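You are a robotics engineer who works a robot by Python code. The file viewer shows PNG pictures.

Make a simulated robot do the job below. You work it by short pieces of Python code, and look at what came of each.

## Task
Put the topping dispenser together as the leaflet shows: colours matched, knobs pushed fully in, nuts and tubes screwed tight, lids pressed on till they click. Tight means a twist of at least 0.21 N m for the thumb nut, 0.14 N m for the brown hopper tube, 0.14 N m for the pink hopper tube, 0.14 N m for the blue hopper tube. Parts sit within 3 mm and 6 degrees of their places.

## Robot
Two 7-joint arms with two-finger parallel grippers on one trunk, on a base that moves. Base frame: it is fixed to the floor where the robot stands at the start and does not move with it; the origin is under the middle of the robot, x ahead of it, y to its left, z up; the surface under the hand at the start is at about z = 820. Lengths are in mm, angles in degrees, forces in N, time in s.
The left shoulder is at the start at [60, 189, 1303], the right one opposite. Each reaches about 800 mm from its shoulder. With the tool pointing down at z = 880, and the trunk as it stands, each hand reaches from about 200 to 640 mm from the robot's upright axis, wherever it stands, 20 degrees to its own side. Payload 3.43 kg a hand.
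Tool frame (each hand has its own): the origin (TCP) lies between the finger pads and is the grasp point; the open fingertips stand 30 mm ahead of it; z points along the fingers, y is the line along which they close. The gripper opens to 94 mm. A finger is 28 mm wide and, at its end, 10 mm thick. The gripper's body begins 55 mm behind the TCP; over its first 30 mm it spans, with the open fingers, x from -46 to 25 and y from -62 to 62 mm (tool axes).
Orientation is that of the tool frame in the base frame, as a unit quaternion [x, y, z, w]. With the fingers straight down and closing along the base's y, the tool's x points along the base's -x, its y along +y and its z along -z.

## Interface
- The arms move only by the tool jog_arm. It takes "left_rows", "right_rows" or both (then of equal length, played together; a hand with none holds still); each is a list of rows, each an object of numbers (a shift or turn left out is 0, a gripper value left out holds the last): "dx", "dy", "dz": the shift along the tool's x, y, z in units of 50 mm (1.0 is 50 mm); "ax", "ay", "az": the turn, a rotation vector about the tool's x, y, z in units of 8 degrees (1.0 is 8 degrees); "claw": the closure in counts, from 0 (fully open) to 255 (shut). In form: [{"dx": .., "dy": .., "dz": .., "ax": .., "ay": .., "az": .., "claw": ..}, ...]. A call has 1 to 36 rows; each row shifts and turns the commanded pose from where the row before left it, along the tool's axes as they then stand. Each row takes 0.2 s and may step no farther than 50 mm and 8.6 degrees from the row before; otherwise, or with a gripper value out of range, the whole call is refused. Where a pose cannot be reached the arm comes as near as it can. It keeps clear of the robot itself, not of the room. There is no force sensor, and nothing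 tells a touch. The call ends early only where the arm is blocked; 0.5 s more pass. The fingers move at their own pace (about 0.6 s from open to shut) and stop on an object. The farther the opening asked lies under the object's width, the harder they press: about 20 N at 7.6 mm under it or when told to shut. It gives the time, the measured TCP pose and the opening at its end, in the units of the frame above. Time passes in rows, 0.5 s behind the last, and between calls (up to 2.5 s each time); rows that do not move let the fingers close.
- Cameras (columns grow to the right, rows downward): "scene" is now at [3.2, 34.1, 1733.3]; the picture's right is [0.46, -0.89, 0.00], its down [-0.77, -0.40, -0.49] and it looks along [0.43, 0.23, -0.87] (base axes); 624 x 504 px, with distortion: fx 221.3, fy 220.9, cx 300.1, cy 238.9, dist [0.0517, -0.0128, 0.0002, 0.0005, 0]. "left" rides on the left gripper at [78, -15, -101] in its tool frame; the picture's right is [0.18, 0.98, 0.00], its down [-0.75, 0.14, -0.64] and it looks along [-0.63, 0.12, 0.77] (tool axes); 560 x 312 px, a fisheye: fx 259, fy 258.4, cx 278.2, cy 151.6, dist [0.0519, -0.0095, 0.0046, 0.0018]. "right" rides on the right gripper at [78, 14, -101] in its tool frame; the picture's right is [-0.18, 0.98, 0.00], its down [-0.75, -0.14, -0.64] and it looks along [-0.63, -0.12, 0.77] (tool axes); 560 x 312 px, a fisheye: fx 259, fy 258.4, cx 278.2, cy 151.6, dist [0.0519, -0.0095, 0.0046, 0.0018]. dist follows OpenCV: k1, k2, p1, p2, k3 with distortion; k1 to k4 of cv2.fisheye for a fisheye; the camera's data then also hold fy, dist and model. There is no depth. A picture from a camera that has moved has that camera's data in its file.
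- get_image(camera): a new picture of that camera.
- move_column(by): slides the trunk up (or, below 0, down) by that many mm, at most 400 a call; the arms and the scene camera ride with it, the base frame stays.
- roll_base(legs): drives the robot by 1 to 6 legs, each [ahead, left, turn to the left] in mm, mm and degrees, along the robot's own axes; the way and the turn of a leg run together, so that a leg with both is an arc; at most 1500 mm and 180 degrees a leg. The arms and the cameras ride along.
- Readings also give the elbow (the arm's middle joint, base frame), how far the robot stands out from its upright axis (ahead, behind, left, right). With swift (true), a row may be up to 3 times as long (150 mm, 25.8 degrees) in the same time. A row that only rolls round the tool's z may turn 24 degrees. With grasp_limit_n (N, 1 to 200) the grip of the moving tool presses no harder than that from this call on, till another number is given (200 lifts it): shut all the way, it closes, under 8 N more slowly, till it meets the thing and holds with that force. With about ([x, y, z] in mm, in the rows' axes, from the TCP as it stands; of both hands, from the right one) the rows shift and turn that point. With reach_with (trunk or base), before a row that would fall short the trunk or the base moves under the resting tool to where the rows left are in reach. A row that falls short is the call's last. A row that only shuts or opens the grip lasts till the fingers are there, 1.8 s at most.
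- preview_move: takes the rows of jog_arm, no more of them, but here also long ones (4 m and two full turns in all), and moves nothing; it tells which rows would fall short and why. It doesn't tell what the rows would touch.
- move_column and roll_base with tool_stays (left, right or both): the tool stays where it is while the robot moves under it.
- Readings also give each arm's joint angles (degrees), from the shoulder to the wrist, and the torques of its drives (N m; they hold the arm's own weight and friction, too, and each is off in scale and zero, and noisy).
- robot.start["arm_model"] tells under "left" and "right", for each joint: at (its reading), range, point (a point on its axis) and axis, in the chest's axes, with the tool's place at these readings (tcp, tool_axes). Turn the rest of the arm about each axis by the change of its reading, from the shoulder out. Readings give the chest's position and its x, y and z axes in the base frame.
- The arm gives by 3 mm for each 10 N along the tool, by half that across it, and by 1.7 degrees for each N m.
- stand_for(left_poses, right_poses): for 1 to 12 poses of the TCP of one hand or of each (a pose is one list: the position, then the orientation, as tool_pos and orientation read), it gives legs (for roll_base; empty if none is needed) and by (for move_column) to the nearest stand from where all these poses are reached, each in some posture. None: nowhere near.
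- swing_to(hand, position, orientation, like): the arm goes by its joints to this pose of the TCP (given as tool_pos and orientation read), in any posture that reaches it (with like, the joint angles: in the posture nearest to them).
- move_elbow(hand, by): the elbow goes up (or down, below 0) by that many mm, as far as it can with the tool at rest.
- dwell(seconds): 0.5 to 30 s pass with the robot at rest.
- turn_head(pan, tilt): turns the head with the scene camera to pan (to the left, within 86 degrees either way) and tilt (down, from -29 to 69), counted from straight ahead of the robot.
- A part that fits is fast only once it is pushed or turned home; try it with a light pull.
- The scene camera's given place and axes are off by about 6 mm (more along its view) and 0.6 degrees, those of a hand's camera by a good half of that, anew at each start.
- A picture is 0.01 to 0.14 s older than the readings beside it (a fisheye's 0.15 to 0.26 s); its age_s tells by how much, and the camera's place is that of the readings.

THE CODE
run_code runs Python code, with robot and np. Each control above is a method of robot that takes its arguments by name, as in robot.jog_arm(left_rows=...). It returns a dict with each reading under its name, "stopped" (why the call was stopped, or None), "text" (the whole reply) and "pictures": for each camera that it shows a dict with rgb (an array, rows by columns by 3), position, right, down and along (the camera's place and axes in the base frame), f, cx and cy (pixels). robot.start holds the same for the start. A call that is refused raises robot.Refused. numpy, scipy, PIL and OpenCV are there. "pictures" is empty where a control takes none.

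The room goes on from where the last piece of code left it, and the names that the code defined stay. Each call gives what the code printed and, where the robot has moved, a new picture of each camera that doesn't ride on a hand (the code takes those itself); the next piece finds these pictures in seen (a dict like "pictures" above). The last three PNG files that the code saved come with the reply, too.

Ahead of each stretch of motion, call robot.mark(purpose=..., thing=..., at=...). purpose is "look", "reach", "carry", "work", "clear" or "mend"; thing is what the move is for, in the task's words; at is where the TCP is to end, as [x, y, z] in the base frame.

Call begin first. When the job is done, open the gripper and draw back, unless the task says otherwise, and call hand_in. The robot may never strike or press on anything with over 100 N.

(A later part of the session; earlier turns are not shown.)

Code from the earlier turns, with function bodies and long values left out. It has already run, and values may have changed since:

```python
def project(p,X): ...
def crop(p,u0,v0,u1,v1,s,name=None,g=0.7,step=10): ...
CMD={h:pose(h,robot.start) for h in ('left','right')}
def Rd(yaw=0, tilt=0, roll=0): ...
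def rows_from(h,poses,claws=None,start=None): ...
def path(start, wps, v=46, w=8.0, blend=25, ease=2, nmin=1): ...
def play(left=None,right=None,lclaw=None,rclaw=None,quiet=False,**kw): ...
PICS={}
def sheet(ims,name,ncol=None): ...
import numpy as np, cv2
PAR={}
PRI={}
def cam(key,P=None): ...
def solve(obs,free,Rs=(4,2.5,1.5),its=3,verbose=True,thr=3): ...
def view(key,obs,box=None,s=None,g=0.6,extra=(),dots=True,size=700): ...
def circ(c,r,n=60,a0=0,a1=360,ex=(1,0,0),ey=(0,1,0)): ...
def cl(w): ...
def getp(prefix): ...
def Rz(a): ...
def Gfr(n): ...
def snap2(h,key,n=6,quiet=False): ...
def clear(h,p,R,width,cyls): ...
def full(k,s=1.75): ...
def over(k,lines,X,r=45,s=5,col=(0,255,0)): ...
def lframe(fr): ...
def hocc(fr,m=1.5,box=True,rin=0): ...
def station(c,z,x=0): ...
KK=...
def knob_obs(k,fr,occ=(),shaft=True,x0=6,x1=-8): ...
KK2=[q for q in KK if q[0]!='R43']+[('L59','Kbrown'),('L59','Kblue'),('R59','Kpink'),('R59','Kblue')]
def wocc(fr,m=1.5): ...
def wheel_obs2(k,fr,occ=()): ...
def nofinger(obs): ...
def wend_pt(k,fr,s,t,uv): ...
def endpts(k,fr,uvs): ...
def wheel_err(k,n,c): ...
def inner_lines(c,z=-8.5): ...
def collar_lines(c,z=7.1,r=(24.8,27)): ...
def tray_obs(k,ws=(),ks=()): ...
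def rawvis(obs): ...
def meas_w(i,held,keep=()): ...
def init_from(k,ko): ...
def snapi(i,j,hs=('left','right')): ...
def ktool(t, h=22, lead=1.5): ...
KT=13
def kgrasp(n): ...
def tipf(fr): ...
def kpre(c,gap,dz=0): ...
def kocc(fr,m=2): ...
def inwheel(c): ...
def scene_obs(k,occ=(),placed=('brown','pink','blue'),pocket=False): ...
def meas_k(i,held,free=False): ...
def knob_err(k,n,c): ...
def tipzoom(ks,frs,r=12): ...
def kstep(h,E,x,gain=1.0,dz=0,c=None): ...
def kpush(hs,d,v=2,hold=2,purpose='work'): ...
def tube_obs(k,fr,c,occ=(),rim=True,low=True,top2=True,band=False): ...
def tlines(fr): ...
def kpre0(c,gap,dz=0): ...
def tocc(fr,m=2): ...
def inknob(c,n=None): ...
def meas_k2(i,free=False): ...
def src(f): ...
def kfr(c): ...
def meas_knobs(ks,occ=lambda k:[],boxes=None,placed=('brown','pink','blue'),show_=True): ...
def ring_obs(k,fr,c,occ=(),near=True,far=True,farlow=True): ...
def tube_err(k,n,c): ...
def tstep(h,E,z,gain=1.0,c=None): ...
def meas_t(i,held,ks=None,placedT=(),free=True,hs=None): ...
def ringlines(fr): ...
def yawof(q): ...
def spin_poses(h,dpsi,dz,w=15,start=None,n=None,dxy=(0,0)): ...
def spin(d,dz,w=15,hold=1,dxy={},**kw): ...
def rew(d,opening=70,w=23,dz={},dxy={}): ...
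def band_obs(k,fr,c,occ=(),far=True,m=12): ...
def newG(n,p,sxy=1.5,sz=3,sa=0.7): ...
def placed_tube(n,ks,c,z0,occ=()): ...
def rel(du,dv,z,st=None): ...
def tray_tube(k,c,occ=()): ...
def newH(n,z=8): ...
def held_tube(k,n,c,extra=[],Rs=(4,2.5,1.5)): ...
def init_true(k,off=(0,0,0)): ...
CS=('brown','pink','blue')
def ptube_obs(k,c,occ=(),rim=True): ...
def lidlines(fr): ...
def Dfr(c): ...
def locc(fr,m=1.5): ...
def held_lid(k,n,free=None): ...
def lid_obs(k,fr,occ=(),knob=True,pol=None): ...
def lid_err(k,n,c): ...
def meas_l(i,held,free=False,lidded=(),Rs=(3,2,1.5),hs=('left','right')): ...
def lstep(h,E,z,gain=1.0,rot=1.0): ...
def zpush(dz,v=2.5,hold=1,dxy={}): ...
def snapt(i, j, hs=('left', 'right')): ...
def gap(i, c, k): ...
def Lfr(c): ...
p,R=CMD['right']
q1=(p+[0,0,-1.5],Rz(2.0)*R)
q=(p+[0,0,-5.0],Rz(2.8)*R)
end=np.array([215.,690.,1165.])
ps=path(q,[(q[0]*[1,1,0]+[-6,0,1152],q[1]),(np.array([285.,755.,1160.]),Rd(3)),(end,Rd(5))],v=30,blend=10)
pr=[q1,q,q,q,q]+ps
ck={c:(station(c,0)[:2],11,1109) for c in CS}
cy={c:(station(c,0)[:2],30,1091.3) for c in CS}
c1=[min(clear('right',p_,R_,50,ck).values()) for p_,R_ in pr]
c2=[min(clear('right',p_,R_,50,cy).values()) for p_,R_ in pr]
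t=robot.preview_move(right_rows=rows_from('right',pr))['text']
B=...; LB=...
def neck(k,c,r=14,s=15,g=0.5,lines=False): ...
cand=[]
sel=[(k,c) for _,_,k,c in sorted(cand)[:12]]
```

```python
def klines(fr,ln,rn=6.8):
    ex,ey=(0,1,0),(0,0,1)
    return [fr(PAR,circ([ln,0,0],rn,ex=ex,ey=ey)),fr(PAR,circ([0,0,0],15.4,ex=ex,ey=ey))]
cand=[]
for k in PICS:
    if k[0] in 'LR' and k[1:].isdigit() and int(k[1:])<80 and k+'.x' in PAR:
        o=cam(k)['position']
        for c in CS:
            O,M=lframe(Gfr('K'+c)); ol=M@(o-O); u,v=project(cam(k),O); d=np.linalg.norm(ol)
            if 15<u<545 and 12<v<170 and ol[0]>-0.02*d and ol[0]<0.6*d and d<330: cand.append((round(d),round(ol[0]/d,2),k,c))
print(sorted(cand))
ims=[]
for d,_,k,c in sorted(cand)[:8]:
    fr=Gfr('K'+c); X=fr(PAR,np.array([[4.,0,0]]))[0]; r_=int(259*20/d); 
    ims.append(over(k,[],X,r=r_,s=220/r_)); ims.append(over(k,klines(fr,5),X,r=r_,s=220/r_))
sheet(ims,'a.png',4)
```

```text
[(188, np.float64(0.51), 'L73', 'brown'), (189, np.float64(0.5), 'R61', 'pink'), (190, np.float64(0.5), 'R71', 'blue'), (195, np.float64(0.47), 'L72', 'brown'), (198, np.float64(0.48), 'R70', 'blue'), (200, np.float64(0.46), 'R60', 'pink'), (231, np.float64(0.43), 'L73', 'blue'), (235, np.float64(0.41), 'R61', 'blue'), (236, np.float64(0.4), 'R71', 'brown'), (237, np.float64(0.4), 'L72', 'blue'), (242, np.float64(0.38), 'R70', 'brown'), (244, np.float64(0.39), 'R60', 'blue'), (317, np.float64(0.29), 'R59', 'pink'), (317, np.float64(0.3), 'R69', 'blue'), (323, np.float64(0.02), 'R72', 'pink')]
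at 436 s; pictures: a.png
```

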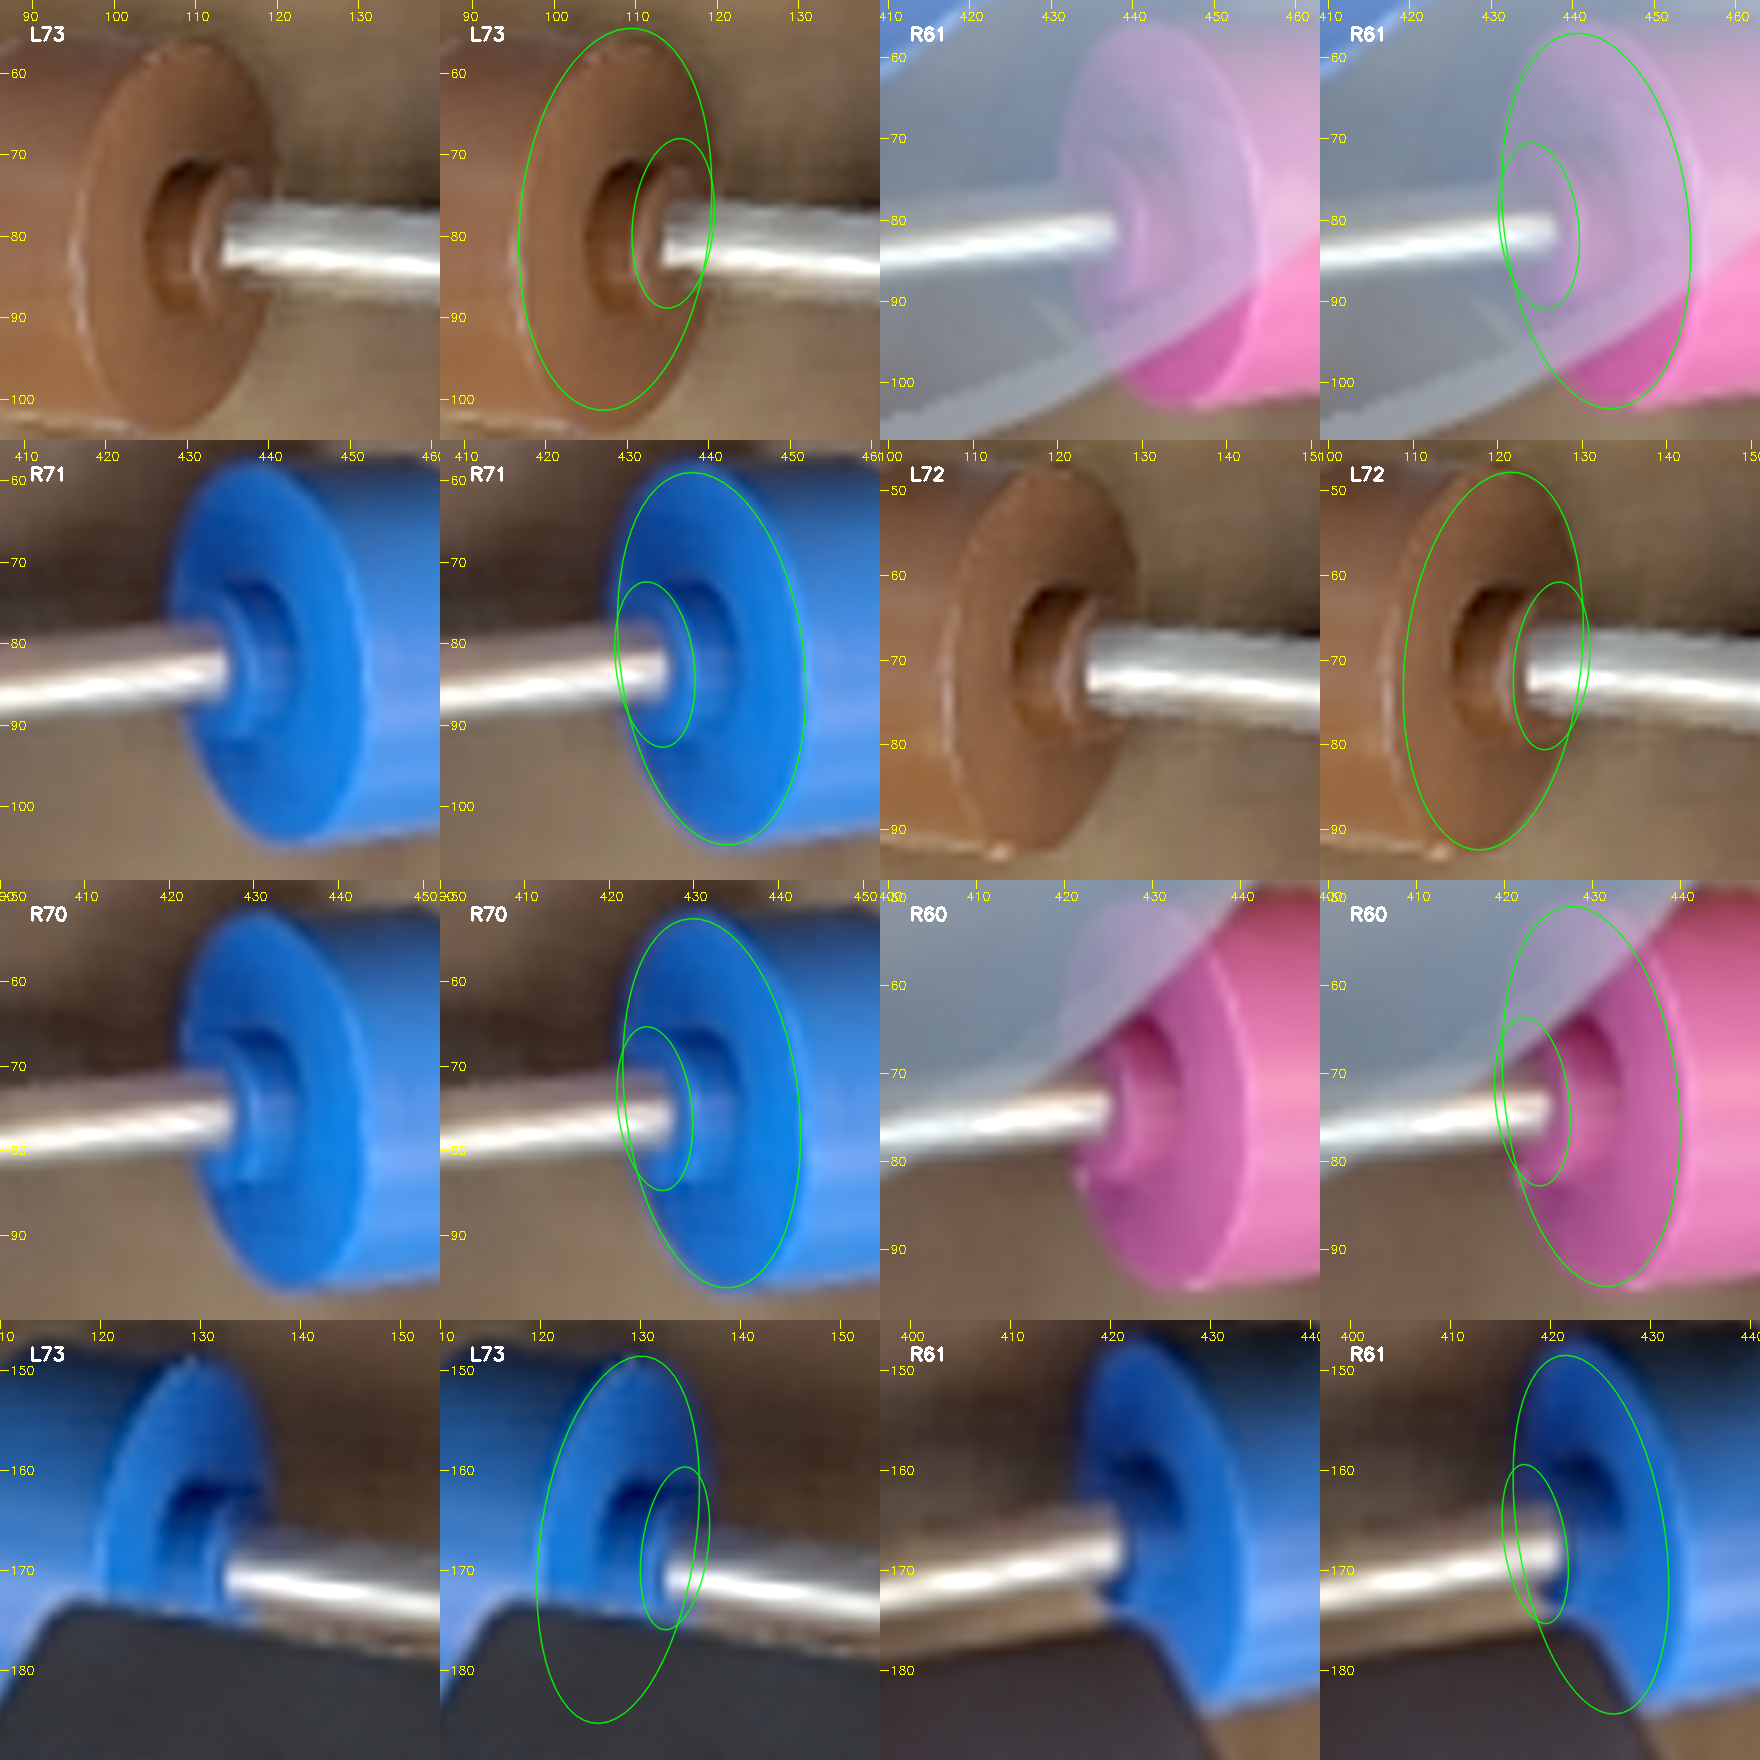

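Request:
hand_in()

```text
Handed in.
```

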